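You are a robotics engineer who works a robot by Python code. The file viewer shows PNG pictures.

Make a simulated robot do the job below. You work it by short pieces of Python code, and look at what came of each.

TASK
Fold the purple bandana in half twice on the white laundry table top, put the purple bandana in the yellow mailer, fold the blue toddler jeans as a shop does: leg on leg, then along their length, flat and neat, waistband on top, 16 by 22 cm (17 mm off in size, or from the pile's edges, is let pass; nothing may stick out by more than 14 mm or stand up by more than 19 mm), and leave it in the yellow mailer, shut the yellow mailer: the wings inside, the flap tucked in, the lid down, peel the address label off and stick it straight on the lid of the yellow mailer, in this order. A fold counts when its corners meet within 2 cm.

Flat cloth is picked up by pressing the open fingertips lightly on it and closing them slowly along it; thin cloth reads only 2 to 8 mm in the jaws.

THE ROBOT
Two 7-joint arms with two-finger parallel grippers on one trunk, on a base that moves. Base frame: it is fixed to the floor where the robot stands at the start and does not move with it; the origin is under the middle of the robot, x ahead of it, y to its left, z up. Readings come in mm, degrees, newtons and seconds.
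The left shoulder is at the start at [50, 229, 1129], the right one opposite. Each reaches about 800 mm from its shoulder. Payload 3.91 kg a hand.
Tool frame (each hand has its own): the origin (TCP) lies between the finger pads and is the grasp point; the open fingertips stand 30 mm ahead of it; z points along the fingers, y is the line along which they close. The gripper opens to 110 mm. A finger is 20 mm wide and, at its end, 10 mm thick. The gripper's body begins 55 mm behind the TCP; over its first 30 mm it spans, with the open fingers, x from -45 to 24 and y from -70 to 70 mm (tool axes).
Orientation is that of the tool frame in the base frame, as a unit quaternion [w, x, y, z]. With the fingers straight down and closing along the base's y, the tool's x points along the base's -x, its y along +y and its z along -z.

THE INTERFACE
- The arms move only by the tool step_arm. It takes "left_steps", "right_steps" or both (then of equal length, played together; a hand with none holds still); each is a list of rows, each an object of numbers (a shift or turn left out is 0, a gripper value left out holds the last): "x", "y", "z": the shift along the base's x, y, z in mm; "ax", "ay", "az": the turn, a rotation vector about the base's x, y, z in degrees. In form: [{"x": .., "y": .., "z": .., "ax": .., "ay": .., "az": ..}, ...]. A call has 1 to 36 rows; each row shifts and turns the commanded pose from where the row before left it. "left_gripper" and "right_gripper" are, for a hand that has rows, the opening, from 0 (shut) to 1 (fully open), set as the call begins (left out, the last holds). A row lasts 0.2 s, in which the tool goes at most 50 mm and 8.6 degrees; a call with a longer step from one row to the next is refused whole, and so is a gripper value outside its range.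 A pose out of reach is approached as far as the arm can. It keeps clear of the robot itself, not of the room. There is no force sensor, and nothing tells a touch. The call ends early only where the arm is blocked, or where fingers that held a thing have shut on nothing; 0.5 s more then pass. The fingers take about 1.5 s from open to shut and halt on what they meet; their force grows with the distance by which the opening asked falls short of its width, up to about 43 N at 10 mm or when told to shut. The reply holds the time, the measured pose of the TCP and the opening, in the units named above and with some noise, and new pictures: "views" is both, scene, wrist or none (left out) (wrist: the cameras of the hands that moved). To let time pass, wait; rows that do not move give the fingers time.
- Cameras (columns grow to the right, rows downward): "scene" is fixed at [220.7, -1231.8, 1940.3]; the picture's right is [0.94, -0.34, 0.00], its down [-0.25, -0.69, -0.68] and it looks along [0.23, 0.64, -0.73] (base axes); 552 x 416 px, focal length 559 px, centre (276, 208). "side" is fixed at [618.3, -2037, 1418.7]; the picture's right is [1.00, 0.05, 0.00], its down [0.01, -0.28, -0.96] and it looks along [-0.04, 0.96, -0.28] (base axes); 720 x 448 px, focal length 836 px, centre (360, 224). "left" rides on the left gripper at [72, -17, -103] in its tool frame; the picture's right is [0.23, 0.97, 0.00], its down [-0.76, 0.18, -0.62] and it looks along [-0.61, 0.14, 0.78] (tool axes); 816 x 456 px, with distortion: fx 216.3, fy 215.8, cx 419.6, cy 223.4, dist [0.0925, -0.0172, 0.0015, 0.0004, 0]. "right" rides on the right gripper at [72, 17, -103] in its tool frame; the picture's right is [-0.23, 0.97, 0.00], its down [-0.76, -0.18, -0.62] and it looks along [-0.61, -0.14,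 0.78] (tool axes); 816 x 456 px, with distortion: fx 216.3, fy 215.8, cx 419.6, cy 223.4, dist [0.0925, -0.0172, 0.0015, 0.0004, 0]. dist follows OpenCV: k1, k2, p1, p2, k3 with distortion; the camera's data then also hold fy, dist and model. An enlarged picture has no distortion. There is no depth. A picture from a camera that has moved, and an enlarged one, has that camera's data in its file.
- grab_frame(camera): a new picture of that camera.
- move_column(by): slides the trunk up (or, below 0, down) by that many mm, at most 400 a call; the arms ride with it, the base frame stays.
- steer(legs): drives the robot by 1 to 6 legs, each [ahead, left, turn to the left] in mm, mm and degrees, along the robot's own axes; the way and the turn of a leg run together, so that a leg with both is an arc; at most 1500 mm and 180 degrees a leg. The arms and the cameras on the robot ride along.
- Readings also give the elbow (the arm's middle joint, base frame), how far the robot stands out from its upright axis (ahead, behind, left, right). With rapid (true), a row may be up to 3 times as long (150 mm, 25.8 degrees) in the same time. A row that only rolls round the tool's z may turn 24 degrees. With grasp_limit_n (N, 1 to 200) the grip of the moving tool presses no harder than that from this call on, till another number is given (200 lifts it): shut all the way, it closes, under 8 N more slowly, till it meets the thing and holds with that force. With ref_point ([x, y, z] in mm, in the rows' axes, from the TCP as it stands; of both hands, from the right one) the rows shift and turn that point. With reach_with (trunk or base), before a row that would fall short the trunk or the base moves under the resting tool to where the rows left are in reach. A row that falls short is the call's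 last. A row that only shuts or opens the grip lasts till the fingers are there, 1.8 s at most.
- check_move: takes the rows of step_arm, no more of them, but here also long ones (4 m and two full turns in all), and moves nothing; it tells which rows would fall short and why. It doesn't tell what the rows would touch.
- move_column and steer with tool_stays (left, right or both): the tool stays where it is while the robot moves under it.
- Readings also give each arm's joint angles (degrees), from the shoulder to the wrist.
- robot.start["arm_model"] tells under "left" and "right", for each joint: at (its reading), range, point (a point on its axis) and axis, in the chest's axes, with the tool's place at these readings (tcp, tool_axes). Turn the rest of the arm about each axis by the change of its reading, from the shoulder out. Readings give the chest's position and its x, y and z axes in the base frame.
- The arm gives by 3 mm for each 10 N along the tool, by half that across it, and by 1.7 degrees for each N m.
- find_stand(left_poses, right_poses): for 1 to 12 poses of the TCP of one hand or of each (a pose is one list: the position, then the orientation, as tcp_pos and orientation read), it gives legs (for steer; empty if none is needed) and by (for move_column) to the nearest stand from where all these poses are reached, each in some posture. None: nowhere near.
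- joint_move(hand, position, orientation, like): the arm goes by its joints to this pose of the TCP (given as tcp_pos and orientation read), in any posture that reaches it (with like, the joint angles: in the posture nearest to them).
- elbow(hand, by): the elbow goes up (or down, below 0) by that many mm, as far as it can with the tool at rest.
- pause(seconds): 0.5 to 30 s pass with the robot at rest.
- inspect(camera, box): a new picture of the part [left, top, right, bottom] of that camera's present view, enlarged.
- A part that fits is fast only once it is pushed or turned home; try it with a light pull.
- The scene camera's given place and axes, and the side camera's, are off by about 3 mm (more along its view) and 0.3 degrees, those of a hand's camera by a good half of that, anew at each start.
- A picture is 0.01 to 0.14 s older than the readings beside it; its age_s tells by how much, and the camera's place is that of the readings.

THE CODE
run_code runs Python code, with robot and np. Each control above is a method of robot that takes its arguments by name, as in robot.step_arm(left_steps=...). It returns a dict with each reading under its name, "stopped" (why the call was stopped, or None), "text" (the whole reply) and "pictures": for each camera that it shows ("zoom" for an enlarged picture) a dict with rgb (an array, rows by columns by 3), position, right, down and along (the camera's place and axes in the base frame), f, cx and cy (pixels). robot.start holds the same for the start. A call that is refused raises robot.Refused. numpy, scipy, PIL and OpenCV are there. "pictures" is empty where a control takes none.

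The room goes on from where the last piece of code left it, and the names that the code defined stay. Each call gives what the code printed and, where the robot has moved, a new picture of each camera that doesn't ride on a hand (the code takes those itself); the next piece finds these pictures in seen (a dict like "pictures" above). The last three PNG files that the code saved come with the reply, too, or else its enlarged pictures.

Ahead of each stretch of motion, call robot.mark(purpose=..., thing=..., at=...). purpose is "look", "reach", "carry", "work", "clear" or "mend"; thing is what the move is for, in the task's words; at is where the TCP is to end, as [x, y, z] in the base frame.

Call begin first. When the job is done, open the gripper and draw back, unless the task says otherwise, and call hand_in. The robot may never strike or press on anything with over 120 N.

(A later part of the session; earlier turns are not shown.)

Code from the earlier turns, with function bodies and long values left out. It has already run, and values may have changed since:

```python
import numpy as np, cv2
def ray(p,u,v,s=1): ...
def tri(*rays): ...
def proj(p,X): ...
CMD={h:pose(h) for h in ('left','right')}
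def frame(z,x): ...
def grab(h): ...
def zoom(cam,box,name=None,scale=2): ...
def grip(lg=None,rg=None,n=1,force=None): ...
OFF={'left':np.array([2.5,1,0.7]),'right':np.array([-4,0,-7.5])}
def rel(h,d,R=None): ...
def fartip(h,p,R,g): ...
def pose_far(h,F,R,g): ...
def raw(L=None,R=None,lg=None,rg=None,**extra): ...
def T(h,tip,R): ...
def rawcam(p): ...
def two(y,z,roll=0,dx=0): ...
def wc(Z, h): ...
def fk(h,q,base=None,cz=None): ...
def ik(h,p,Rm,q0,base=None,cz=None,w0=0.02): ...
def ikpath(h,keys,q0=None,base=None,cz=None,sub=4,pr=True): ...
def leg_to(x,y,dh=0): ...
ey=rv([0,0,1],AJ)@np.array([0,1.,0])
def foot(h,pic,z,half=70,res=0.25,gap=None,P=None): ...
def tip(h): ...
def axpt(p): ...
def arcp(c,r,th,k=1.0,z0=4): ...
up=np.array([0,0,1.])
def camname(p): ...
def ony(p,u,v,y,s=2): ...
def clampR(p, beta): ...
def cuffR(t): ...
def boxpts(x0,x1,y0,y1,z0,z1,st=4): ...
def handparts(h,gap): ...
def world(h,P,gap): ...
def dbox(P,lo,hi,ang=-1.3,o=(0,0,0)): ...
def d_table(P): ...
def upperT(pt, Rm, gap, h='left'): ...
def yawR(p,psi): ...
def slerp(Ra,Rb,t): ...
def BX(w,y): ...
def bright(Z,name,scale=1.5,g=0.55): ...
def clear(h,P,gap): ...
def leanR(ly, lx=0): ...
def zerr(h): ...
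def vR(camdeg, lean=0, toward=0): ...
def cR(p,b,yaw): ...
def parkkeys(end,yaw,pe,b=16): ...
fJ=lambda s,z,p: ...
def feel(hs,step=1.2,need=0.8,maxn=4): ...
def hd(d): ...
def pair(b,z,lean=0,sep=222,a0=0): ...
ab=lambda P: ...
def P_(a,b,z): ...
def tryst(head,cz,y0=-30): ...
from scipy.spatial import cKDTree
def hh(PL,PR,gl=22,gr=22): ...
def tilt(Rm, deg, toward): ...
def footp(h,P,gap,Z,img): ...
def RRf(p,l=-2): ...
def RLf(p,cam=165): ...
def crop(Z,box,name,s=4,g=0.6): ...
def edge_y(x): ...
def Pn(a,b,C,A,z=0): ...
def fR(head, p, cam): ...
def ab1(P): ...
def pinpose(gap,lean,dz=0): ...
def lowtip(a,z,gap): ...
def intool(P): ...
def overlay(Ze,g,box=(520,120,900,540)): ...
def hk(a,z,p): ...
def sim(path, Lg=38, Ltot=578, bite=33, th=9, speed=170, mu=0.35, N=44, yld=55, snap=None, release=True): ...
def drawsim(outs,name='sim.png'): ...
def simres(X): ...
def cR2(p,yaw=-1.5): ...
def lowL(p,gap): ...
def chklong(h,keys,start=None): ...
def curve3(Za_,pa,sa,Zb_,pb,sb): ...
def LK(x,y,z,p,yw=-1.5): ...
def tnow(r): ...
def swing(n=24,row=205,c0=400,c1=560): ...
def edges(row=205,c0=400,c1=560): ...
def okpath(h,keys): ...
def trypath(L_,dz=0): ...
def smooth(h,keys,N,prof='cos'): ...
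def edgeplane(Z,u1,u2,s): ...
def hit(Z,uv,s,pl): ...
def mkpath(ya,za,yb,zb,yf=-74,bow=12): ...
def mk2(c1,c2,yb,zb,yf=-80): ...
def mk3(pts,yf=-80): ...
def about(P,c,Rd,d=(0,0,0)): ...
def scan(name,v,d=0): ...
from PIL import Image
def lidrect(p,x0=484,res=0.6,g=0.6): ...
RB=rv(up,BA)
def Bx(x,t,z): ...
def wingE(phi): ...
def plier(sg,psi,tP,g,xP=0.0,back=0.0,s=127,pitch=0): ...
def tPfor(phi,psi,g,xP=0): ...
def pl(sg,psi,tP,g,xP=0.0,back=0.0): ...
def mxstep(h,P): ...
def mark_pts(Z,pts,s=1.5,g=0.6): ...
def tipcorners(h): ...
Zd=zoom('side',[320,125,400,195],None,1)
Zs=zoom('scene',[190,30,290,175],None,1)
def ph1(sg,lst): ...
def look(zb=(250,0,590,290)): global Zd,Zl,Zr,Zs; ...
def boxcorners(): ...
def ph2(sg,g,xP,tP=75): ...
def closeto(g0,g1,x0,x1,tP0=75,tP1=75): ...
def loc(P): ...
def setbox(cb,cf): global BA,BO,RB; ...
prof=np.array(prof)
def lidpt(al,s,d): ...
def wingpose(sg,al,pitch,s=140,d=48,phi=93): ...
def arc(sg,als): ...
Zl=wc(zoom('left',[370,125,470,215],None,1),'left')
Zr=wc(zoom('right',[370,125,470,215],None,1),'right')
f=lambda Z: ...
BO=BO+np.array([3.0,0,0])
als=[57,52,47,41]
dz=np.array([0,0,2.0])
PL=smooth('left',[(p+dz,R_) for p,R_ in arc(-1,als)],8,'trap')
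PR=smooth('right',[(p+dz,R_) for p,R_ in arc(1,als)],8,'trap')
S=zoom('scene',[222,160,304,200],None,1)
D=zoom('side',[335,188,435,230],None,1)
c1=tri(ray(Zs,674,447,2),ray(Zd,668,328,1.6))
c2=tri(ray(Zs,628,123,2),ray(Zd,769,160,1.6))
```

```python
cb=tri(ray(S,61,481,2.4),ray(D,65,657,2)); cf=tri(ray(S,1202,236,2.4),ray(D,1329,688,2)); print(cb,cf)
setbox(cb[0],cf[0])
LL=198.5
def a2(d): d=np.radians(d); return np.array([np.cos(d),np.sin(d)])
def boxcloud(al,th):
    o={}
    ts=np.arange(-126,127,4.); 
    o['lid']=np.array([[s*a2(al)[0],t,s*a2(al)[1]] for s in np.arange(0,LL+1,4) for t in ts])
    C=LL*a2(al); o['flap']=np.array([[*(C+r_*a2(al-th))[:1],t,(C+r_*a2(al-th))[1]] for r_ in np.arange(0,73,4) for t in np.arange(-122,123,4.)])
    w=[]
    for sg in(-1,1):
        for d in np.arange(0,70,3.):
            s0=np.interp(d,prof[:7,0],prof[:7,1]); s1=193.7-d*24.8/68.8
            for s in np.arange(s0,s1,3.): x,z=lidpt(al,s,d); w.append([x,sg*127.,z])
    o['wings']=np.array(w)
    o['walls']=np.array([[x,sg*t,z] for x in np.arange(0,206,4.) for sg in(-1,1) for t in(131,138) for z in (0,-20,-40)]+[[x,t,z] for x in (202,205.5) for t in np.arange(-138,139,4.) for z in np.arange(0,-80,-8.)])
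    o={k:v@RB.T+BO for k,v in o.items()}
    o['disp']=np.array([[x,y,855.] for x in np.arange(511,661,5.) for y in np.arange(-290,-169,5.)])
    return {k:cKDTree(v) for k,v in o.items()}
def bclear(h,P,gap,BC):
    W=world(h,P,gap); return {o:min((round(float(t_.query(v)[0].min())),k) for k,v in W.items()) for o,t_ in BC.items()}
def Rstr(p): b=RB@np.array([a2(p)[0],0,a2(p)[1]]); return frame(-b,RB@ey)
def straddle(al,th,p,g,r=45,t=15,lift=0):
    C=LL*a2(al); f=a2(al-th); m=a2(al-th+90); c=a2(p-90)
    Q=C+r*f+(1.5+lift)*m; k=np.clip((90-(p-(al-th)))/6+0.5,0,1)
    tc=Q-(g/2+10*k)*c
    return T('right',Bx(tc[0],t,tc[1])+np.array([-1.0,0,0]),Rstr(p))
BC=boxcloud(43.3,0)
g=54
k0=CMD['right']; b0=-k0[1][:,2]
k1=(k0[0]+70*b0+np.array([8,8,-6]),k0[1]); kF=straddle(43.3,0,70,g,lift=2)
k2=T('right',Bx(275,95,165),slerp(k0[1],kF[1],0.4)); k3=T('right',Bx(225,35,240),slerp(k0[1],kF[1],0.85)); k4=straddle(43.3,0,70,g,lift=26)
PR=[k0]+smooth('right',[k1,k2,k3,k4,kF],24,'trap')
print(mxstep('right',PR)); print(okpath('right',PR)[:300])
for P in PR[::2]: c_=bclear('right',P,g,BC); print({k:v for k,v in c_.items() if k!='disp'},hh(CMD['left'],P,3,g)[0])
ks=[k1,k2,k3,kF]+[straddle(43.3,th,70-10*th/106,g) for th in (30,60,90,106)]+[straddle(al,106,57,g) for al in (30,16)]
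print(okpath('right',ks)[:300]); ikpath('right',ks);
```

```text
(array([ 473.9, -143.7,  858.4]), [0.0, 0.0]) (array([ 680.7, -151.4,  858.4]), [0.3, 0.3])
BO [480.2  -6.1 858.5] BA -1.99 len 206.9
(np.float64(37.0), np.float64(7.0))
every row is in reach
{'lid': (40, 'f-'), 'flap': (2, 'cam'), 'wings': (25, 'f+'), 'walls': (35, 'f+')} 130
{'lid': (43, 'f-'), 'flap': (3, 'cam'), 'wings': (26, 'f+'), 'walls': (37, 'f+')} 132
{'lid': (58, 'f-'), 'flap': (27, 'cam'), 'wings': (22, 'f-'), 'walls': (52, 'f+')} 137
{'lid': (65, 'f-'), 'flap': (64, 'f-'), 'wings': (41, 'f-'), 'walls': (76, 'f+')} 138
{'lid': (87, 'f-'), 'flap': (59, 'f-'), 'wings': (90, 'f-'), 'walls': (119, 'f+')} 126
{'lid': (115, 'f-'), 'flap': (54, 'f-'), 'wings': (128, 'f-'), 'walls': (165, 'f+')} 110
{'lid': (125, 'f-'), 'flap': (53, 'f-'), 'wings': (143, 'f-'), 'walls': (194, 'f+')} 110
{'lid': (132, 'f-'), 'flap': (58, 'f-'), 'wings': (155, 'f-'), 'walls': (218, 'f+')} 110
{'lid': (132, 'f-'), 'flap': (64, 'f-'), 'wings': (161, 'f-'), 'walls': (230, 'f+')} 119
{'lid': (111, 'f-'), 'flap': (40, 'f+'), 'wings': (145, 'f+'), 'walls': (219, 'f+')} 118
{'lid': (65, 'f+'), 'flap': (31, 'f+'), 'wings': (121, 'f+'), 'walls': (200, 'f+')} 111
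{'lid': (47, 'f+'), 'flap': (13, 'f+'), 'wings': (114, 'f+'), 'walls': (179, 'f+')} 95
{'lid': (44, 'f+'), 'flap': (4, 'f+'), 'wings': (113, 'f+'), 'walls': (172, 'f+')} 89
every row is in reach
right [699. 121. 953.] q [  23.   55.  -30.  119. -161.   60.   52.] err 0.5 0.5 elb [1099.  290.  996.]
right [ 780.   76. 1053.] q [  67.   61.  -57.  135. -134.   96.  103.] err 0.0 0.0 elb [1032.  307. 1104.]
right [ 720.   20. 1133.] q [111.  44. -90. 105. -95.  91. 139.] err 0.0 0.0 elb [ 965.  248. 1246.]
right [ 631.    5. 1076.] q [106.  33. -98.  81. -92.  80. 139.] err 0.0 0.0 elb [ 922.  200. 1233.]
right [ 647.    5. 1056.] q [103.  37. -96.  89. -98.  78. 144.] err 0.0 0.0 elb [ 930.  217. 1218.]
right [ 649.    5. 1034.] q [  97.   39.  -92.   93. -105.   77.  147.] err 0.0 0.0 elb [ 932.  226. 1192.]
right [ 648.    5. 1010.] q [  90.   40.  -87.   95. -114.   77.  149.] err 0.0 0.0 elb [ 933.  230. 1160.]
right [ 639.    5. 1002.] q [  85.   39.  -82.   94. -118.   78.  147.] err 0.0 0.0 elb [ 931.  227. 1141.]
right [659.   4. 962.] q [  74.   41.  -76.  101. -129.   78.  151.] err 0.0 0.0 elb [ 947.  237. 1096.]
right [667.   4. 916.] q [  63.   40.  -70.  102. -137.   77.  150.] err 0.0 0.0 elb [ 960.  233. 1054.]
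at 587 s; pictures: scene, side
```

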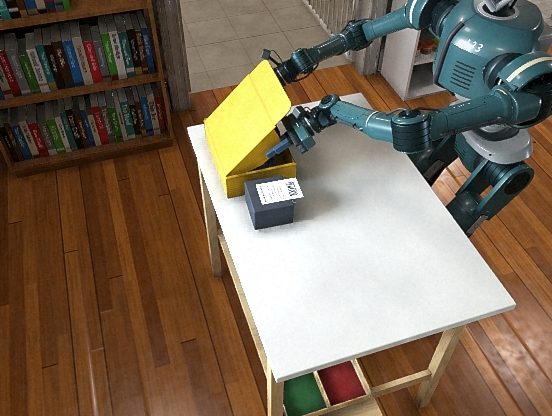

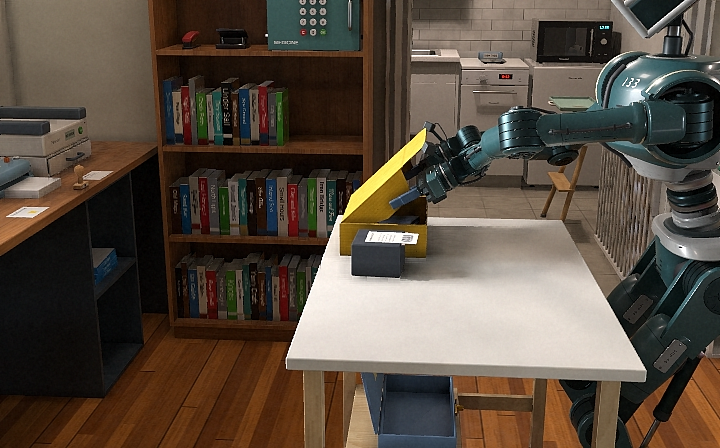

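```python
k2=T('right',Bx(255,100,160),slerp(k0[1],kF[1],0.4)); k3=T('right',Bx(212,35,228),slerp(k0[1],kF[1],0.85))
PR=[k0]+smooth('right',[k1,k2,k3,k4,kF],22,'trap')
print(mxstep('right',PR),[min(v[0] for v in bclear('right',P,g,BC).values()) for P in PR])
robot.mark(purpose='reach', thing='flap of the yellow mailer', at=[float(v) for v in np.round(kF[0])])
r=raw(R=PR,rg=g)
def look2():
    global Zl,Zr,Zs,Zd
    Zl=wc(grab('left'),'left'); Zr=wc(grab('right'),'right')
    f=lambda Z: (255*(np.asarray(Z['rgb'])/255.)**0.6).astype(np.uint8)
    Image.fromarray(np.hstack([f(Zl),f(Zr)])).save('c.png')
    Zs=zoom('scene',[190,50,340,205],None,1); bright(Zs,'a.png',2,0.9)
    Zd=zoom('side',[330,105,470,260],None,1); bright(Zd,'b.png',2,0.7)
look2()
```

```text
(np.float64(37.7), np.float64(7.6)) [2, 2, 4, 9, 22, 27, 44, 56, 48, 39, 34, 32, 35, 40, 46, 51, 42, 20, 28, 28, 14, 6, 4]
left [ 626.2 -130.1  915.6] err [0.9 0.5 1.1] [-0.1  0.2 -0.1] gap 3.1 elb [852.0, -406.1, 1125.1] q [85.5, 3.2, -111.3, 80.9, -154.9, 70.4, 107.0]
right [ 632.5    3.9 1075.6] err [ 1.1 -1.5 -0.9] [ 0.2 -0.1  0. ] gap 54.4 elb [906.1, 185.9, 1143.2] q [85.3, 29.4, -64.1, 79.8, -113.5, 98.4, 134.8]
t 593.1 base [1217.4, -193.2, 177.6] chest [1219.9, -193.2, 1157.0] out [640.0, 300.0, 300.0, 440.0] stopped None
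at 593 s; pictures: scene, side, c.png, a.png, b.png
```

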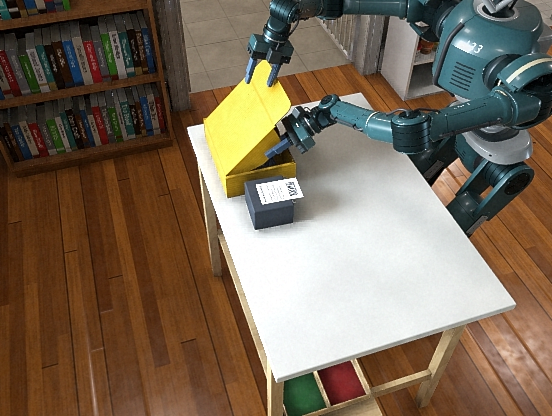

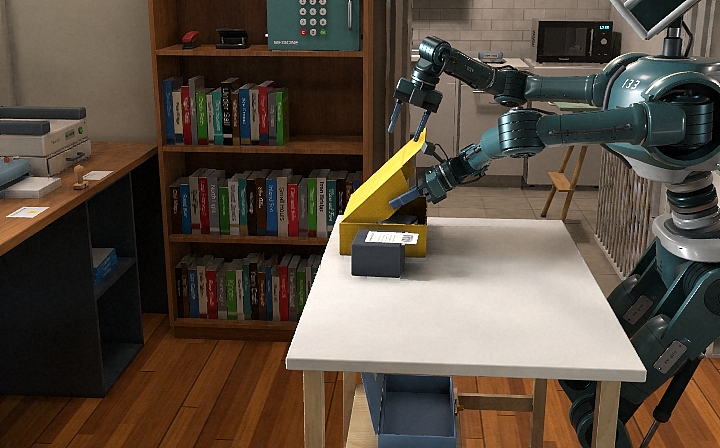

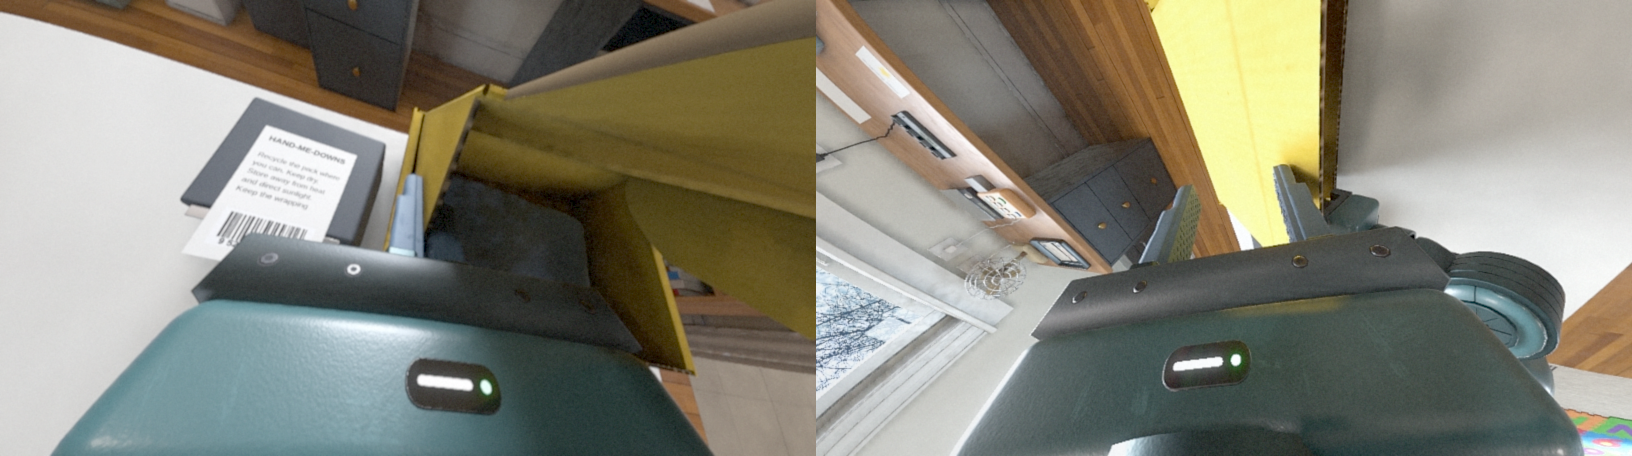

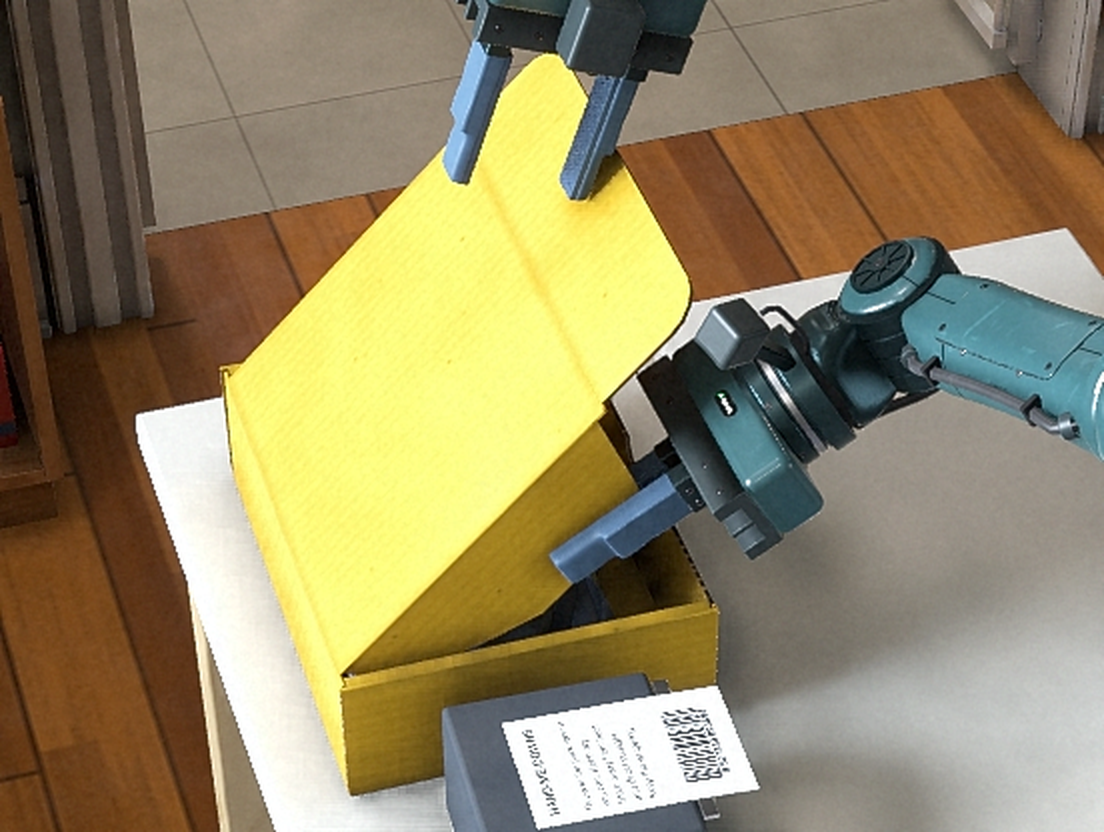

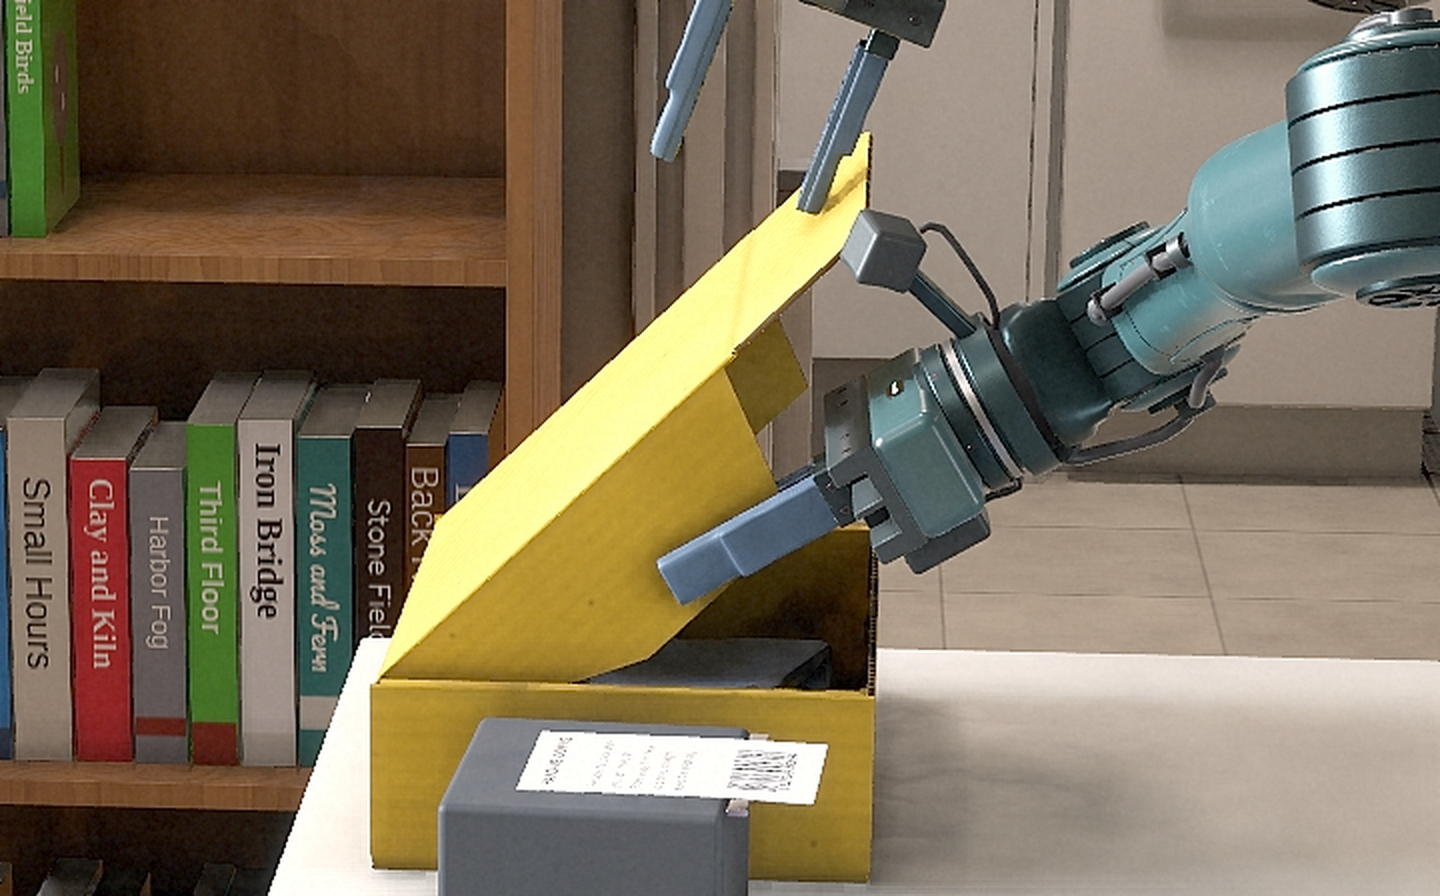

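```python
AL=43.3
def doorstop(s=128,off=0.5,pitch=29,yaw=13,t=-126):
    x,z=lidpt(AL,s,69+off); u=RB@np.array([-np.cos(np.radians(yaw)),np.sin(np.radians(yaw)),0]); zt=np.cos(np.radians(pitch))*u-np.sin(np.radians(pitch))*up; R_=frame(zt,up)
    return T('left',Bx(x,t,z)-10*R_[:,0],R_)
for s_ in (122,128):
  kd=doorstop(s_); print(s_,loc(kd[0]+OFF['left']+30*kd[1][:,2]).round(0),bclear('left',kd,0,BC))
  print([bclear('left',kd,0,boxcloud(AL,th))['flap'] for th in (40,60,75,90,106)])
kd=doorstop(125)
kmid=(doorstop(125,off=7)[0],slerp(CMD['left'][1],kd[1],0.6))
print(okpath('left',[kmid,kd])[:200], hh(kd,straddle(AL,106,60,g),0,g))
```

```text
122 [ 141. -127.   24.] {'lid': (68, 'cam'), 'flap': (18, 'cam'), 'wings': (1, 'f+'), 'walls': (16, 'f+'), 'disp': (29, 'f-')}
[(17, 'cam'), (22, 'rail'), (11, 'rail'), (13, 'rail'), (14, 'f+')]
128 [ 146. -127.   28.] {'lid': (69, 'f-'), 'flap': (18, 'cam'), 'wings': (1, 'f+'), 'walls': (20, 'f+'), 'disp': (31, 'f-')}
[(18, 'cam'), (21, 'rail'), (9, 'rail'), (15, 'f+'), (13, 'f+')]
every row is in reach (96, 'rail', 'f+')
at 593 s; pictures: scene, side
```

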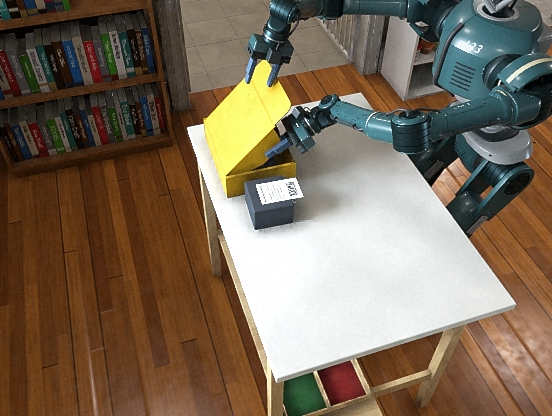

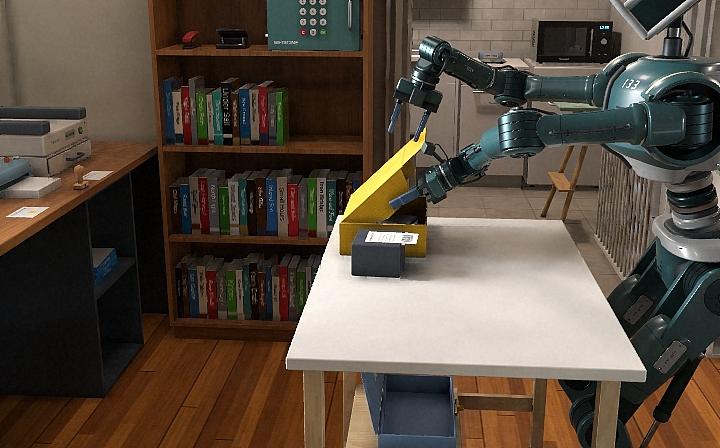

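```python
kd=doorstop(124,t=-130); km=doorstop(126,off=6,t=-129)
robot.mark(purpose='reach', thing='wing of the yellow mailer', at=[float(v) for v in np.round(kd[0])])
c=CMD['left']
r=raw(L=[c]+smooth('left',[km],6,'cos'),lg=26)
Zd0=zoom('side',[365,165,445,235],None,1); bright(Zd0,'b.png',1.6,0.7)
Zl=wc(zoom('left',[330,60,530,260],None,1),'left'); bright(Zl,'a.png',1.3,0.6)
```

```text
left [ 652.3 -145.8  895.9] err [0.  0.7 0.5] [-0.1 -0.1 -0. ] gap 25.8 elb [850.0, -439.0, 1151.0] q [90.1, 8.9, -122.8, 92.1, -164.2, 59.8, 113.1]
right [ 632.4    4.  1075.9] err [ 1.  -1.4 -0.6] [ 0.2 -0.1  0.1] gap 54.4 elb [906.9, 186.0, 1145.0] q [84.9, 29.6, -64.2, 80.0, -113.7, 98.0, 134.8]
t 595.4 base [1217.4, -193.2, 177.6] chest [1219.9, -192.9, 1161.4] out [640.0, 300.0, 330.0, 440.0] stopped None
at 595 s; pictures: scene, side, b.png, a.png
```

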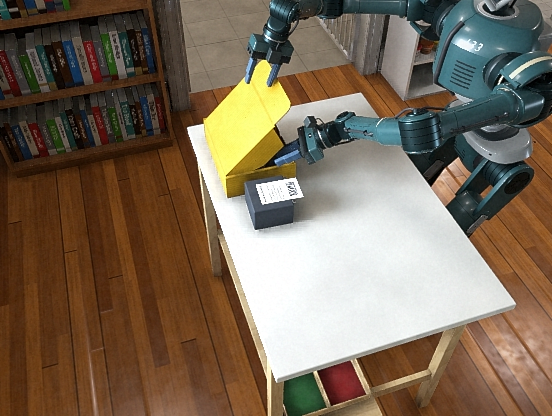

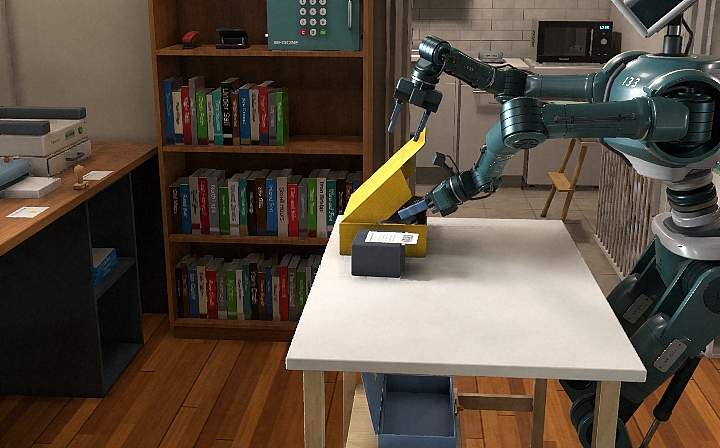

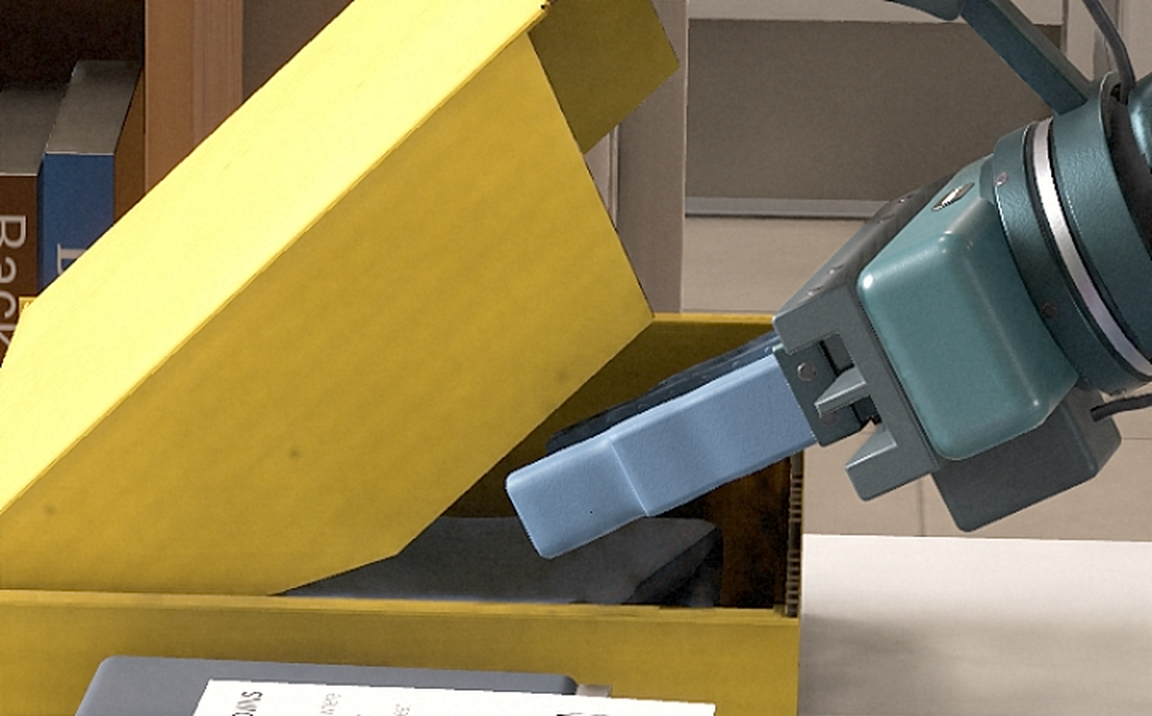

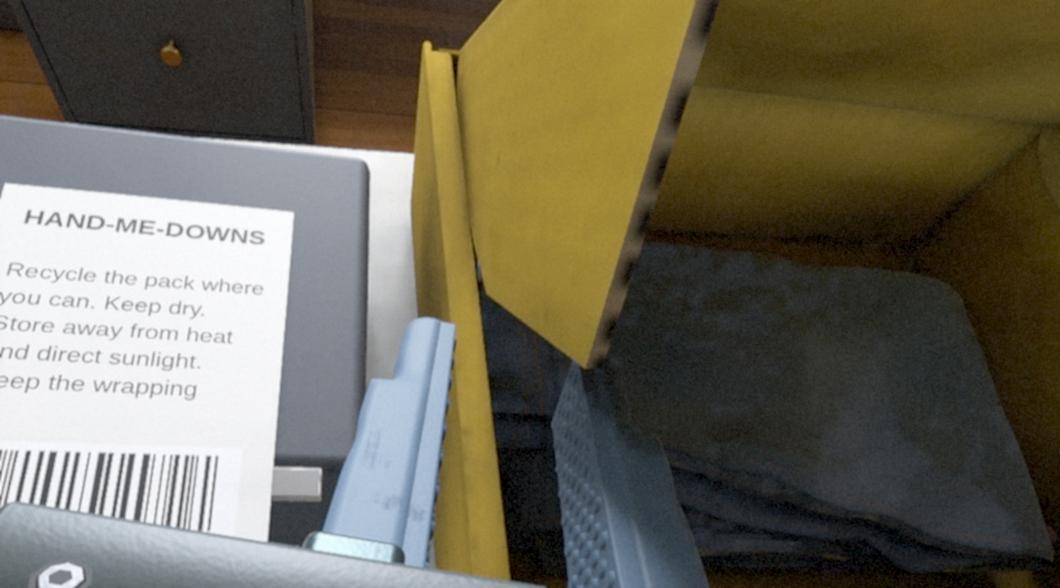

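```python
p=tri(ray(Zl,592,367,1.3),ray(Zd0,653,315,1.6)); print(loc(p[0]).round(1),p[1], lidpt(AL,169,68.5))
p=tri(ray(Zl,484,291,1.3),ray(Zd0,398,553,1.6)); print(loc(p[0]).round(1),p[1], lidpt(AL,86,68.7))
kd=doorstop(124,off=-0.5,t=-129.5)
c=CMD['left']
r=raw(L=[c,c]+smooth('left',[kd],3,'cos'),lg=0,grasp_limit_n=200)
Zd0=zoom('side',[365,165,445,235],None,1); bright(Zd0,'b.png',1.6,0.7)
Zl=wc(zoom('left',[330,60,530,260],None,1),'left'); bright(Zl,'a.png',1.3,0.6)
```

```text
[ 170.8 -127.1   68.1] [1.4, 1.4] [169.97215322  66.05086775]
[ 113.1 -129.1   10.5] [1.4, 1.4] [109.704178    8.9823899]
left [ 646.7 -145.9  898.4] err [ 0.4  0.9 -0.4] [-0.1 -0.2 -0. ] gap 0.0 elb [850.0, -438.9, 1152.1] q [90.3, 9.0, -122.5, 91.3, -163.6, 58.8, 112.3]
right [ 632.1    4.  1075.8] err [ 0.7 -1.4 -0.7] [ 0.1 -0.2  0. ] gap 54.4 elb [906.9, 186.0, 1145.0] q [85.0, 29.5, -64.2, 80.0, -113.6, 98.1, 134.8]
t 597.2 base [1217.4, -193.2, 177.6] chest [1219.7, -192.9, 1161.1] out [640.0, 300.0, 330.0, 440.0] stopped None
at 597 s; pictures: scene, side, b.png, a.png
```

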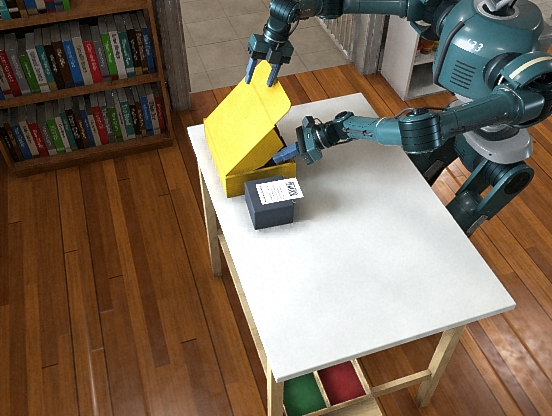

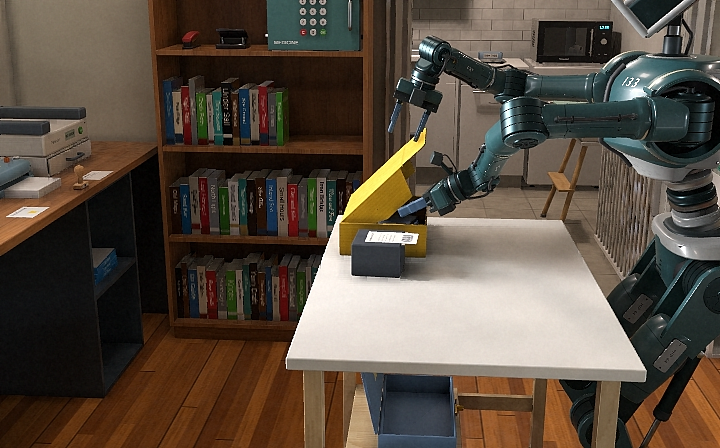

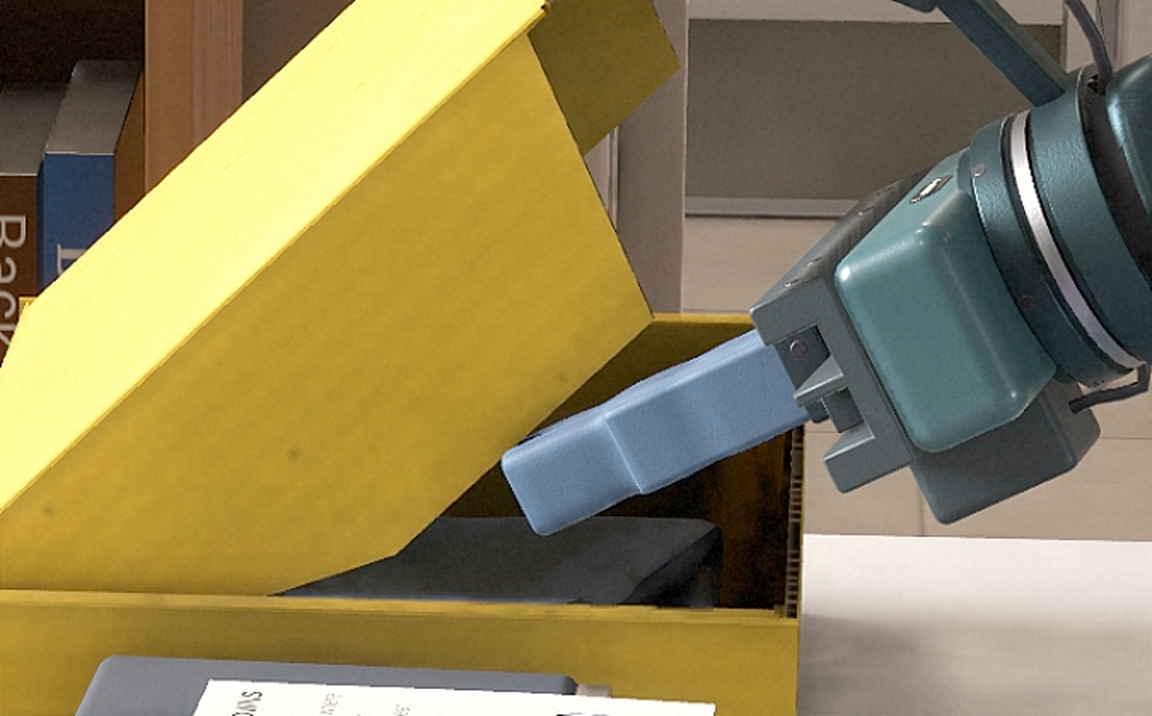

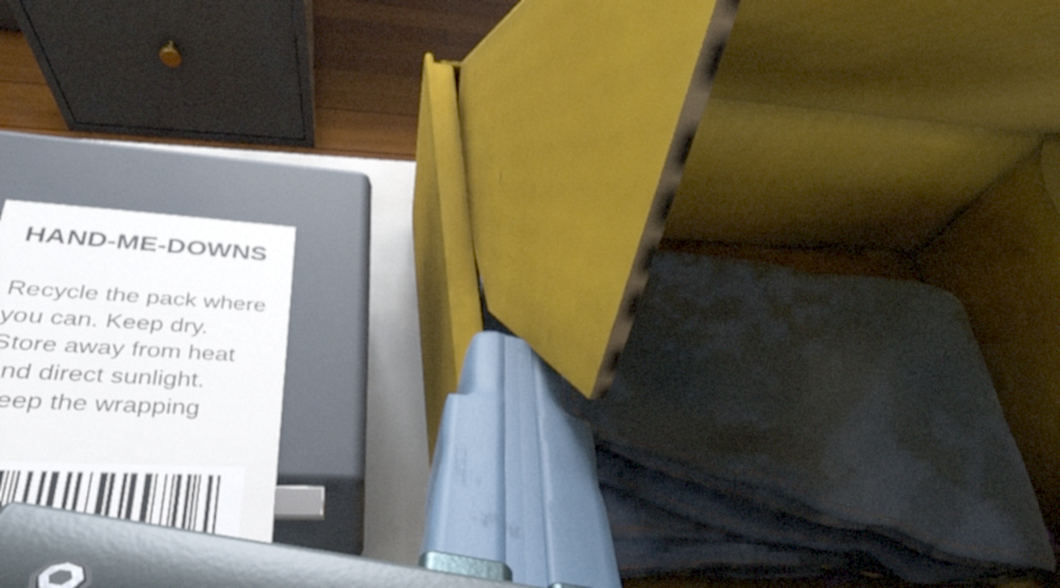

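```python
AL=42.8
ks=[straddle(AL,th,70+5*th/106,g) for th in (0,12,25,38,50,58,66,78,92,106)]
robot.mark(purpose='work', thing='flap of the yellow mailer', at=[float(v) for v in np.round(ks[-1][0])])
PR=smooth('right',ks,14,'trap')
print(mxstep('right',PR),okpath('right',PR)[:100])
r=raw(R=PR)
look2()
```

```text
(np.float64(9.7), np.float64(0.6)) every row is in reach
left [ 647.  -146.   899.4] err [0.7 0.8 0.6] [-0.1  0.  -0.1] gap 0.0 elb [850.0, -439.0, 1153.0] q [90.4, 9.1, -122.5, 91.4, -163.6, 58.9, 112.4]
right [631.    4.3 997.3] err [ 1.  -1.1 -0.1] [-0.  -0.3 -0. ] gap 54.7 elb [908.9, 183.0, 1110.9] q [78.1, 29.0, -66.7, 77.2, -114.6, 93.6, 133.7]
t 600.2 base [1217.4, -193.2, 177.6] chest [1219.9, -192.9, 1161.2] out [640.0, 300.0, 330.0, 430.0] stopped None
at 600 s; pictures: scene, side, c.png, a.png, b.png
```

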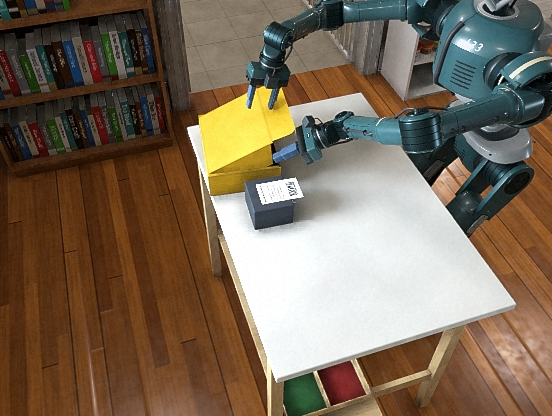

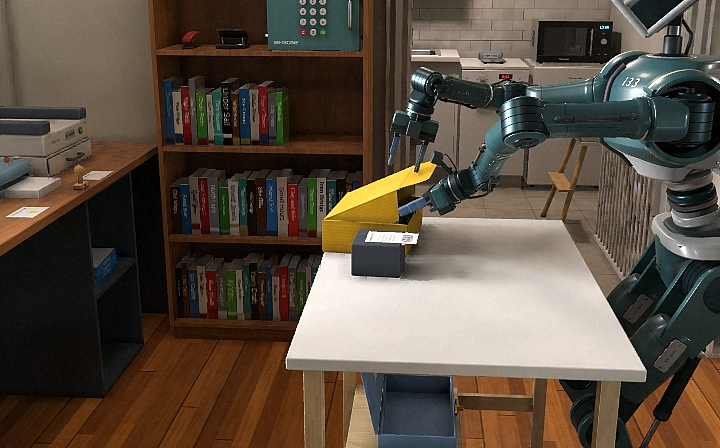

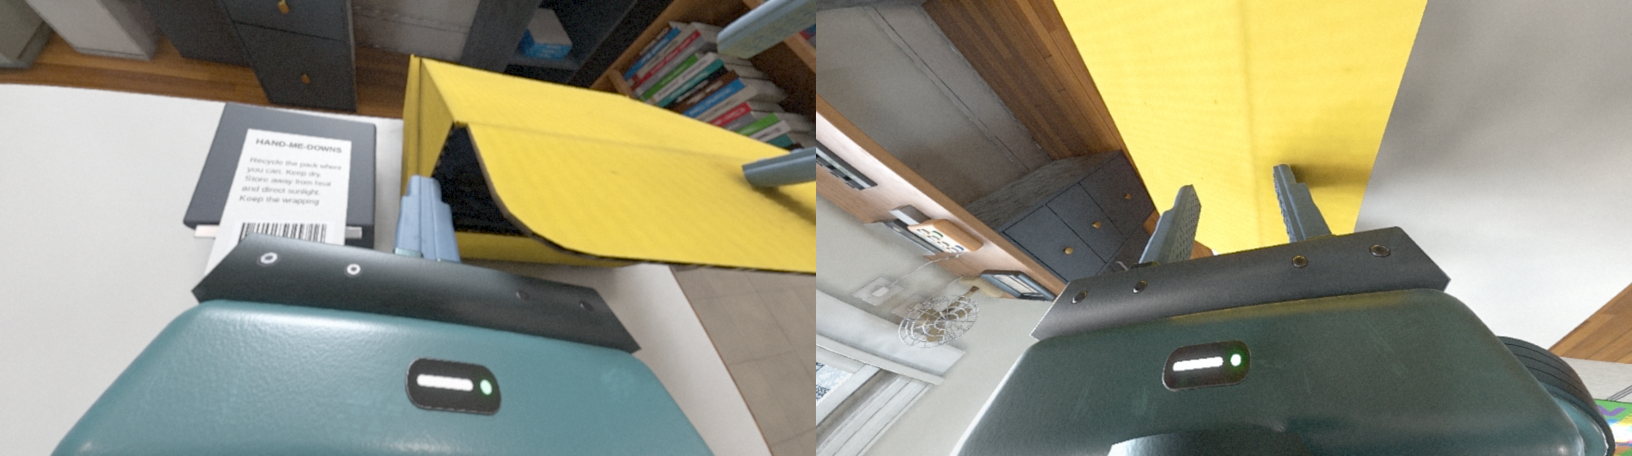

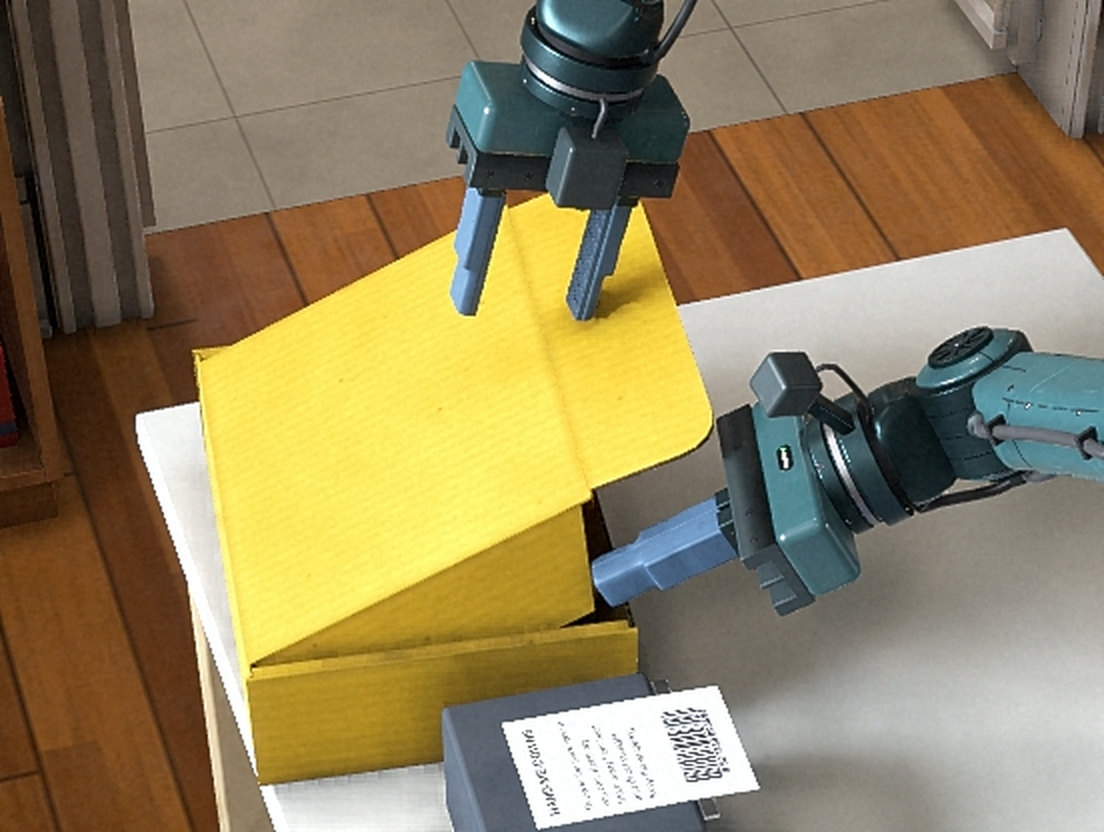

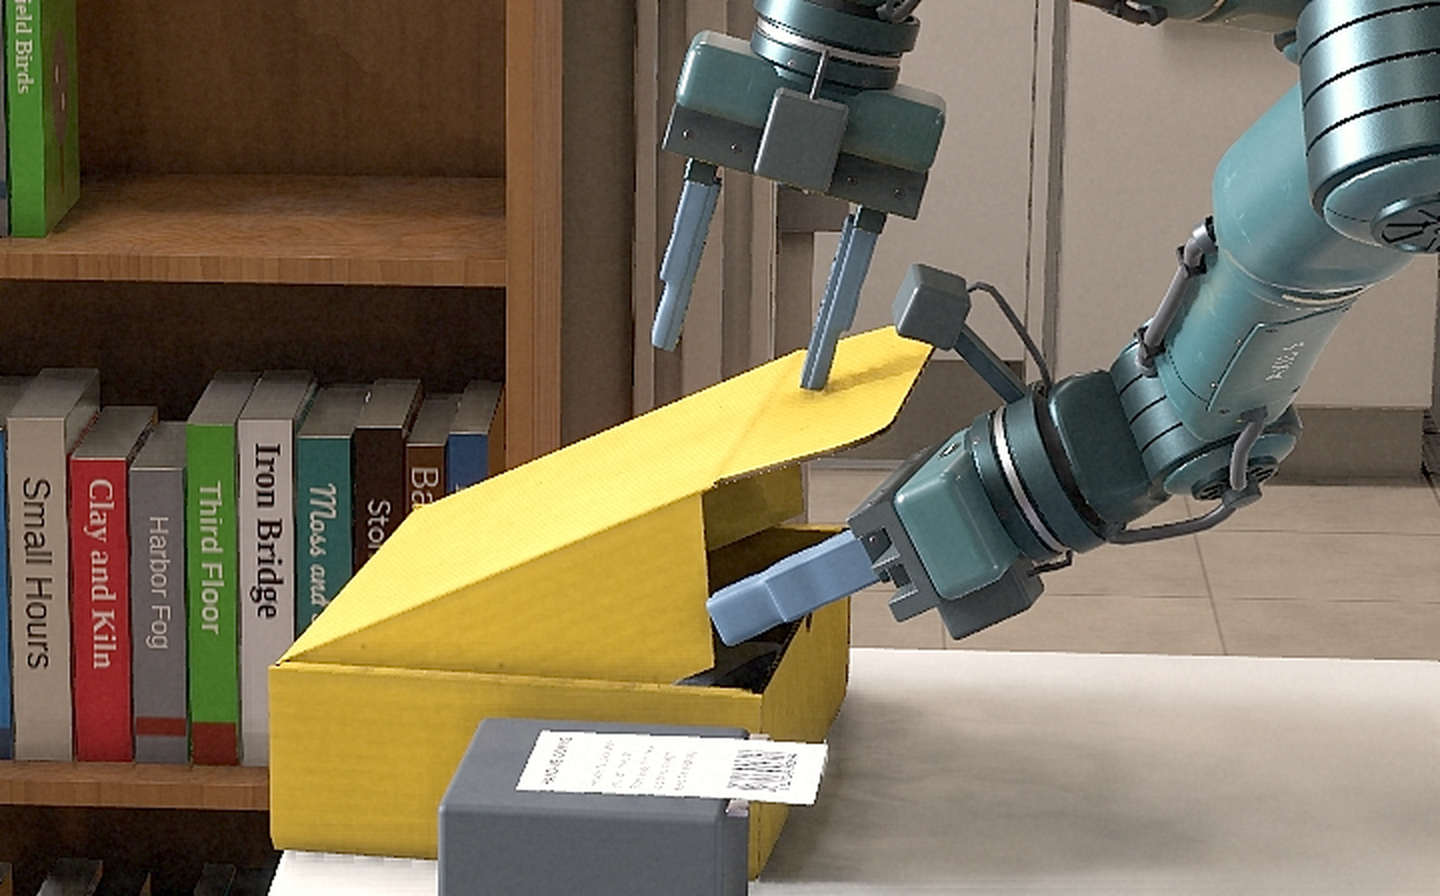

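```python
S=zoom('scene',[200,155,290,200],None,1); D=zoom('side',[315,190,435,240],None,1)
bright(S,'a.png',2.4,0.7); bright(D,'b.png',2,0.7)
```

```text
at 600 s; pictures: a.png, b.png
```

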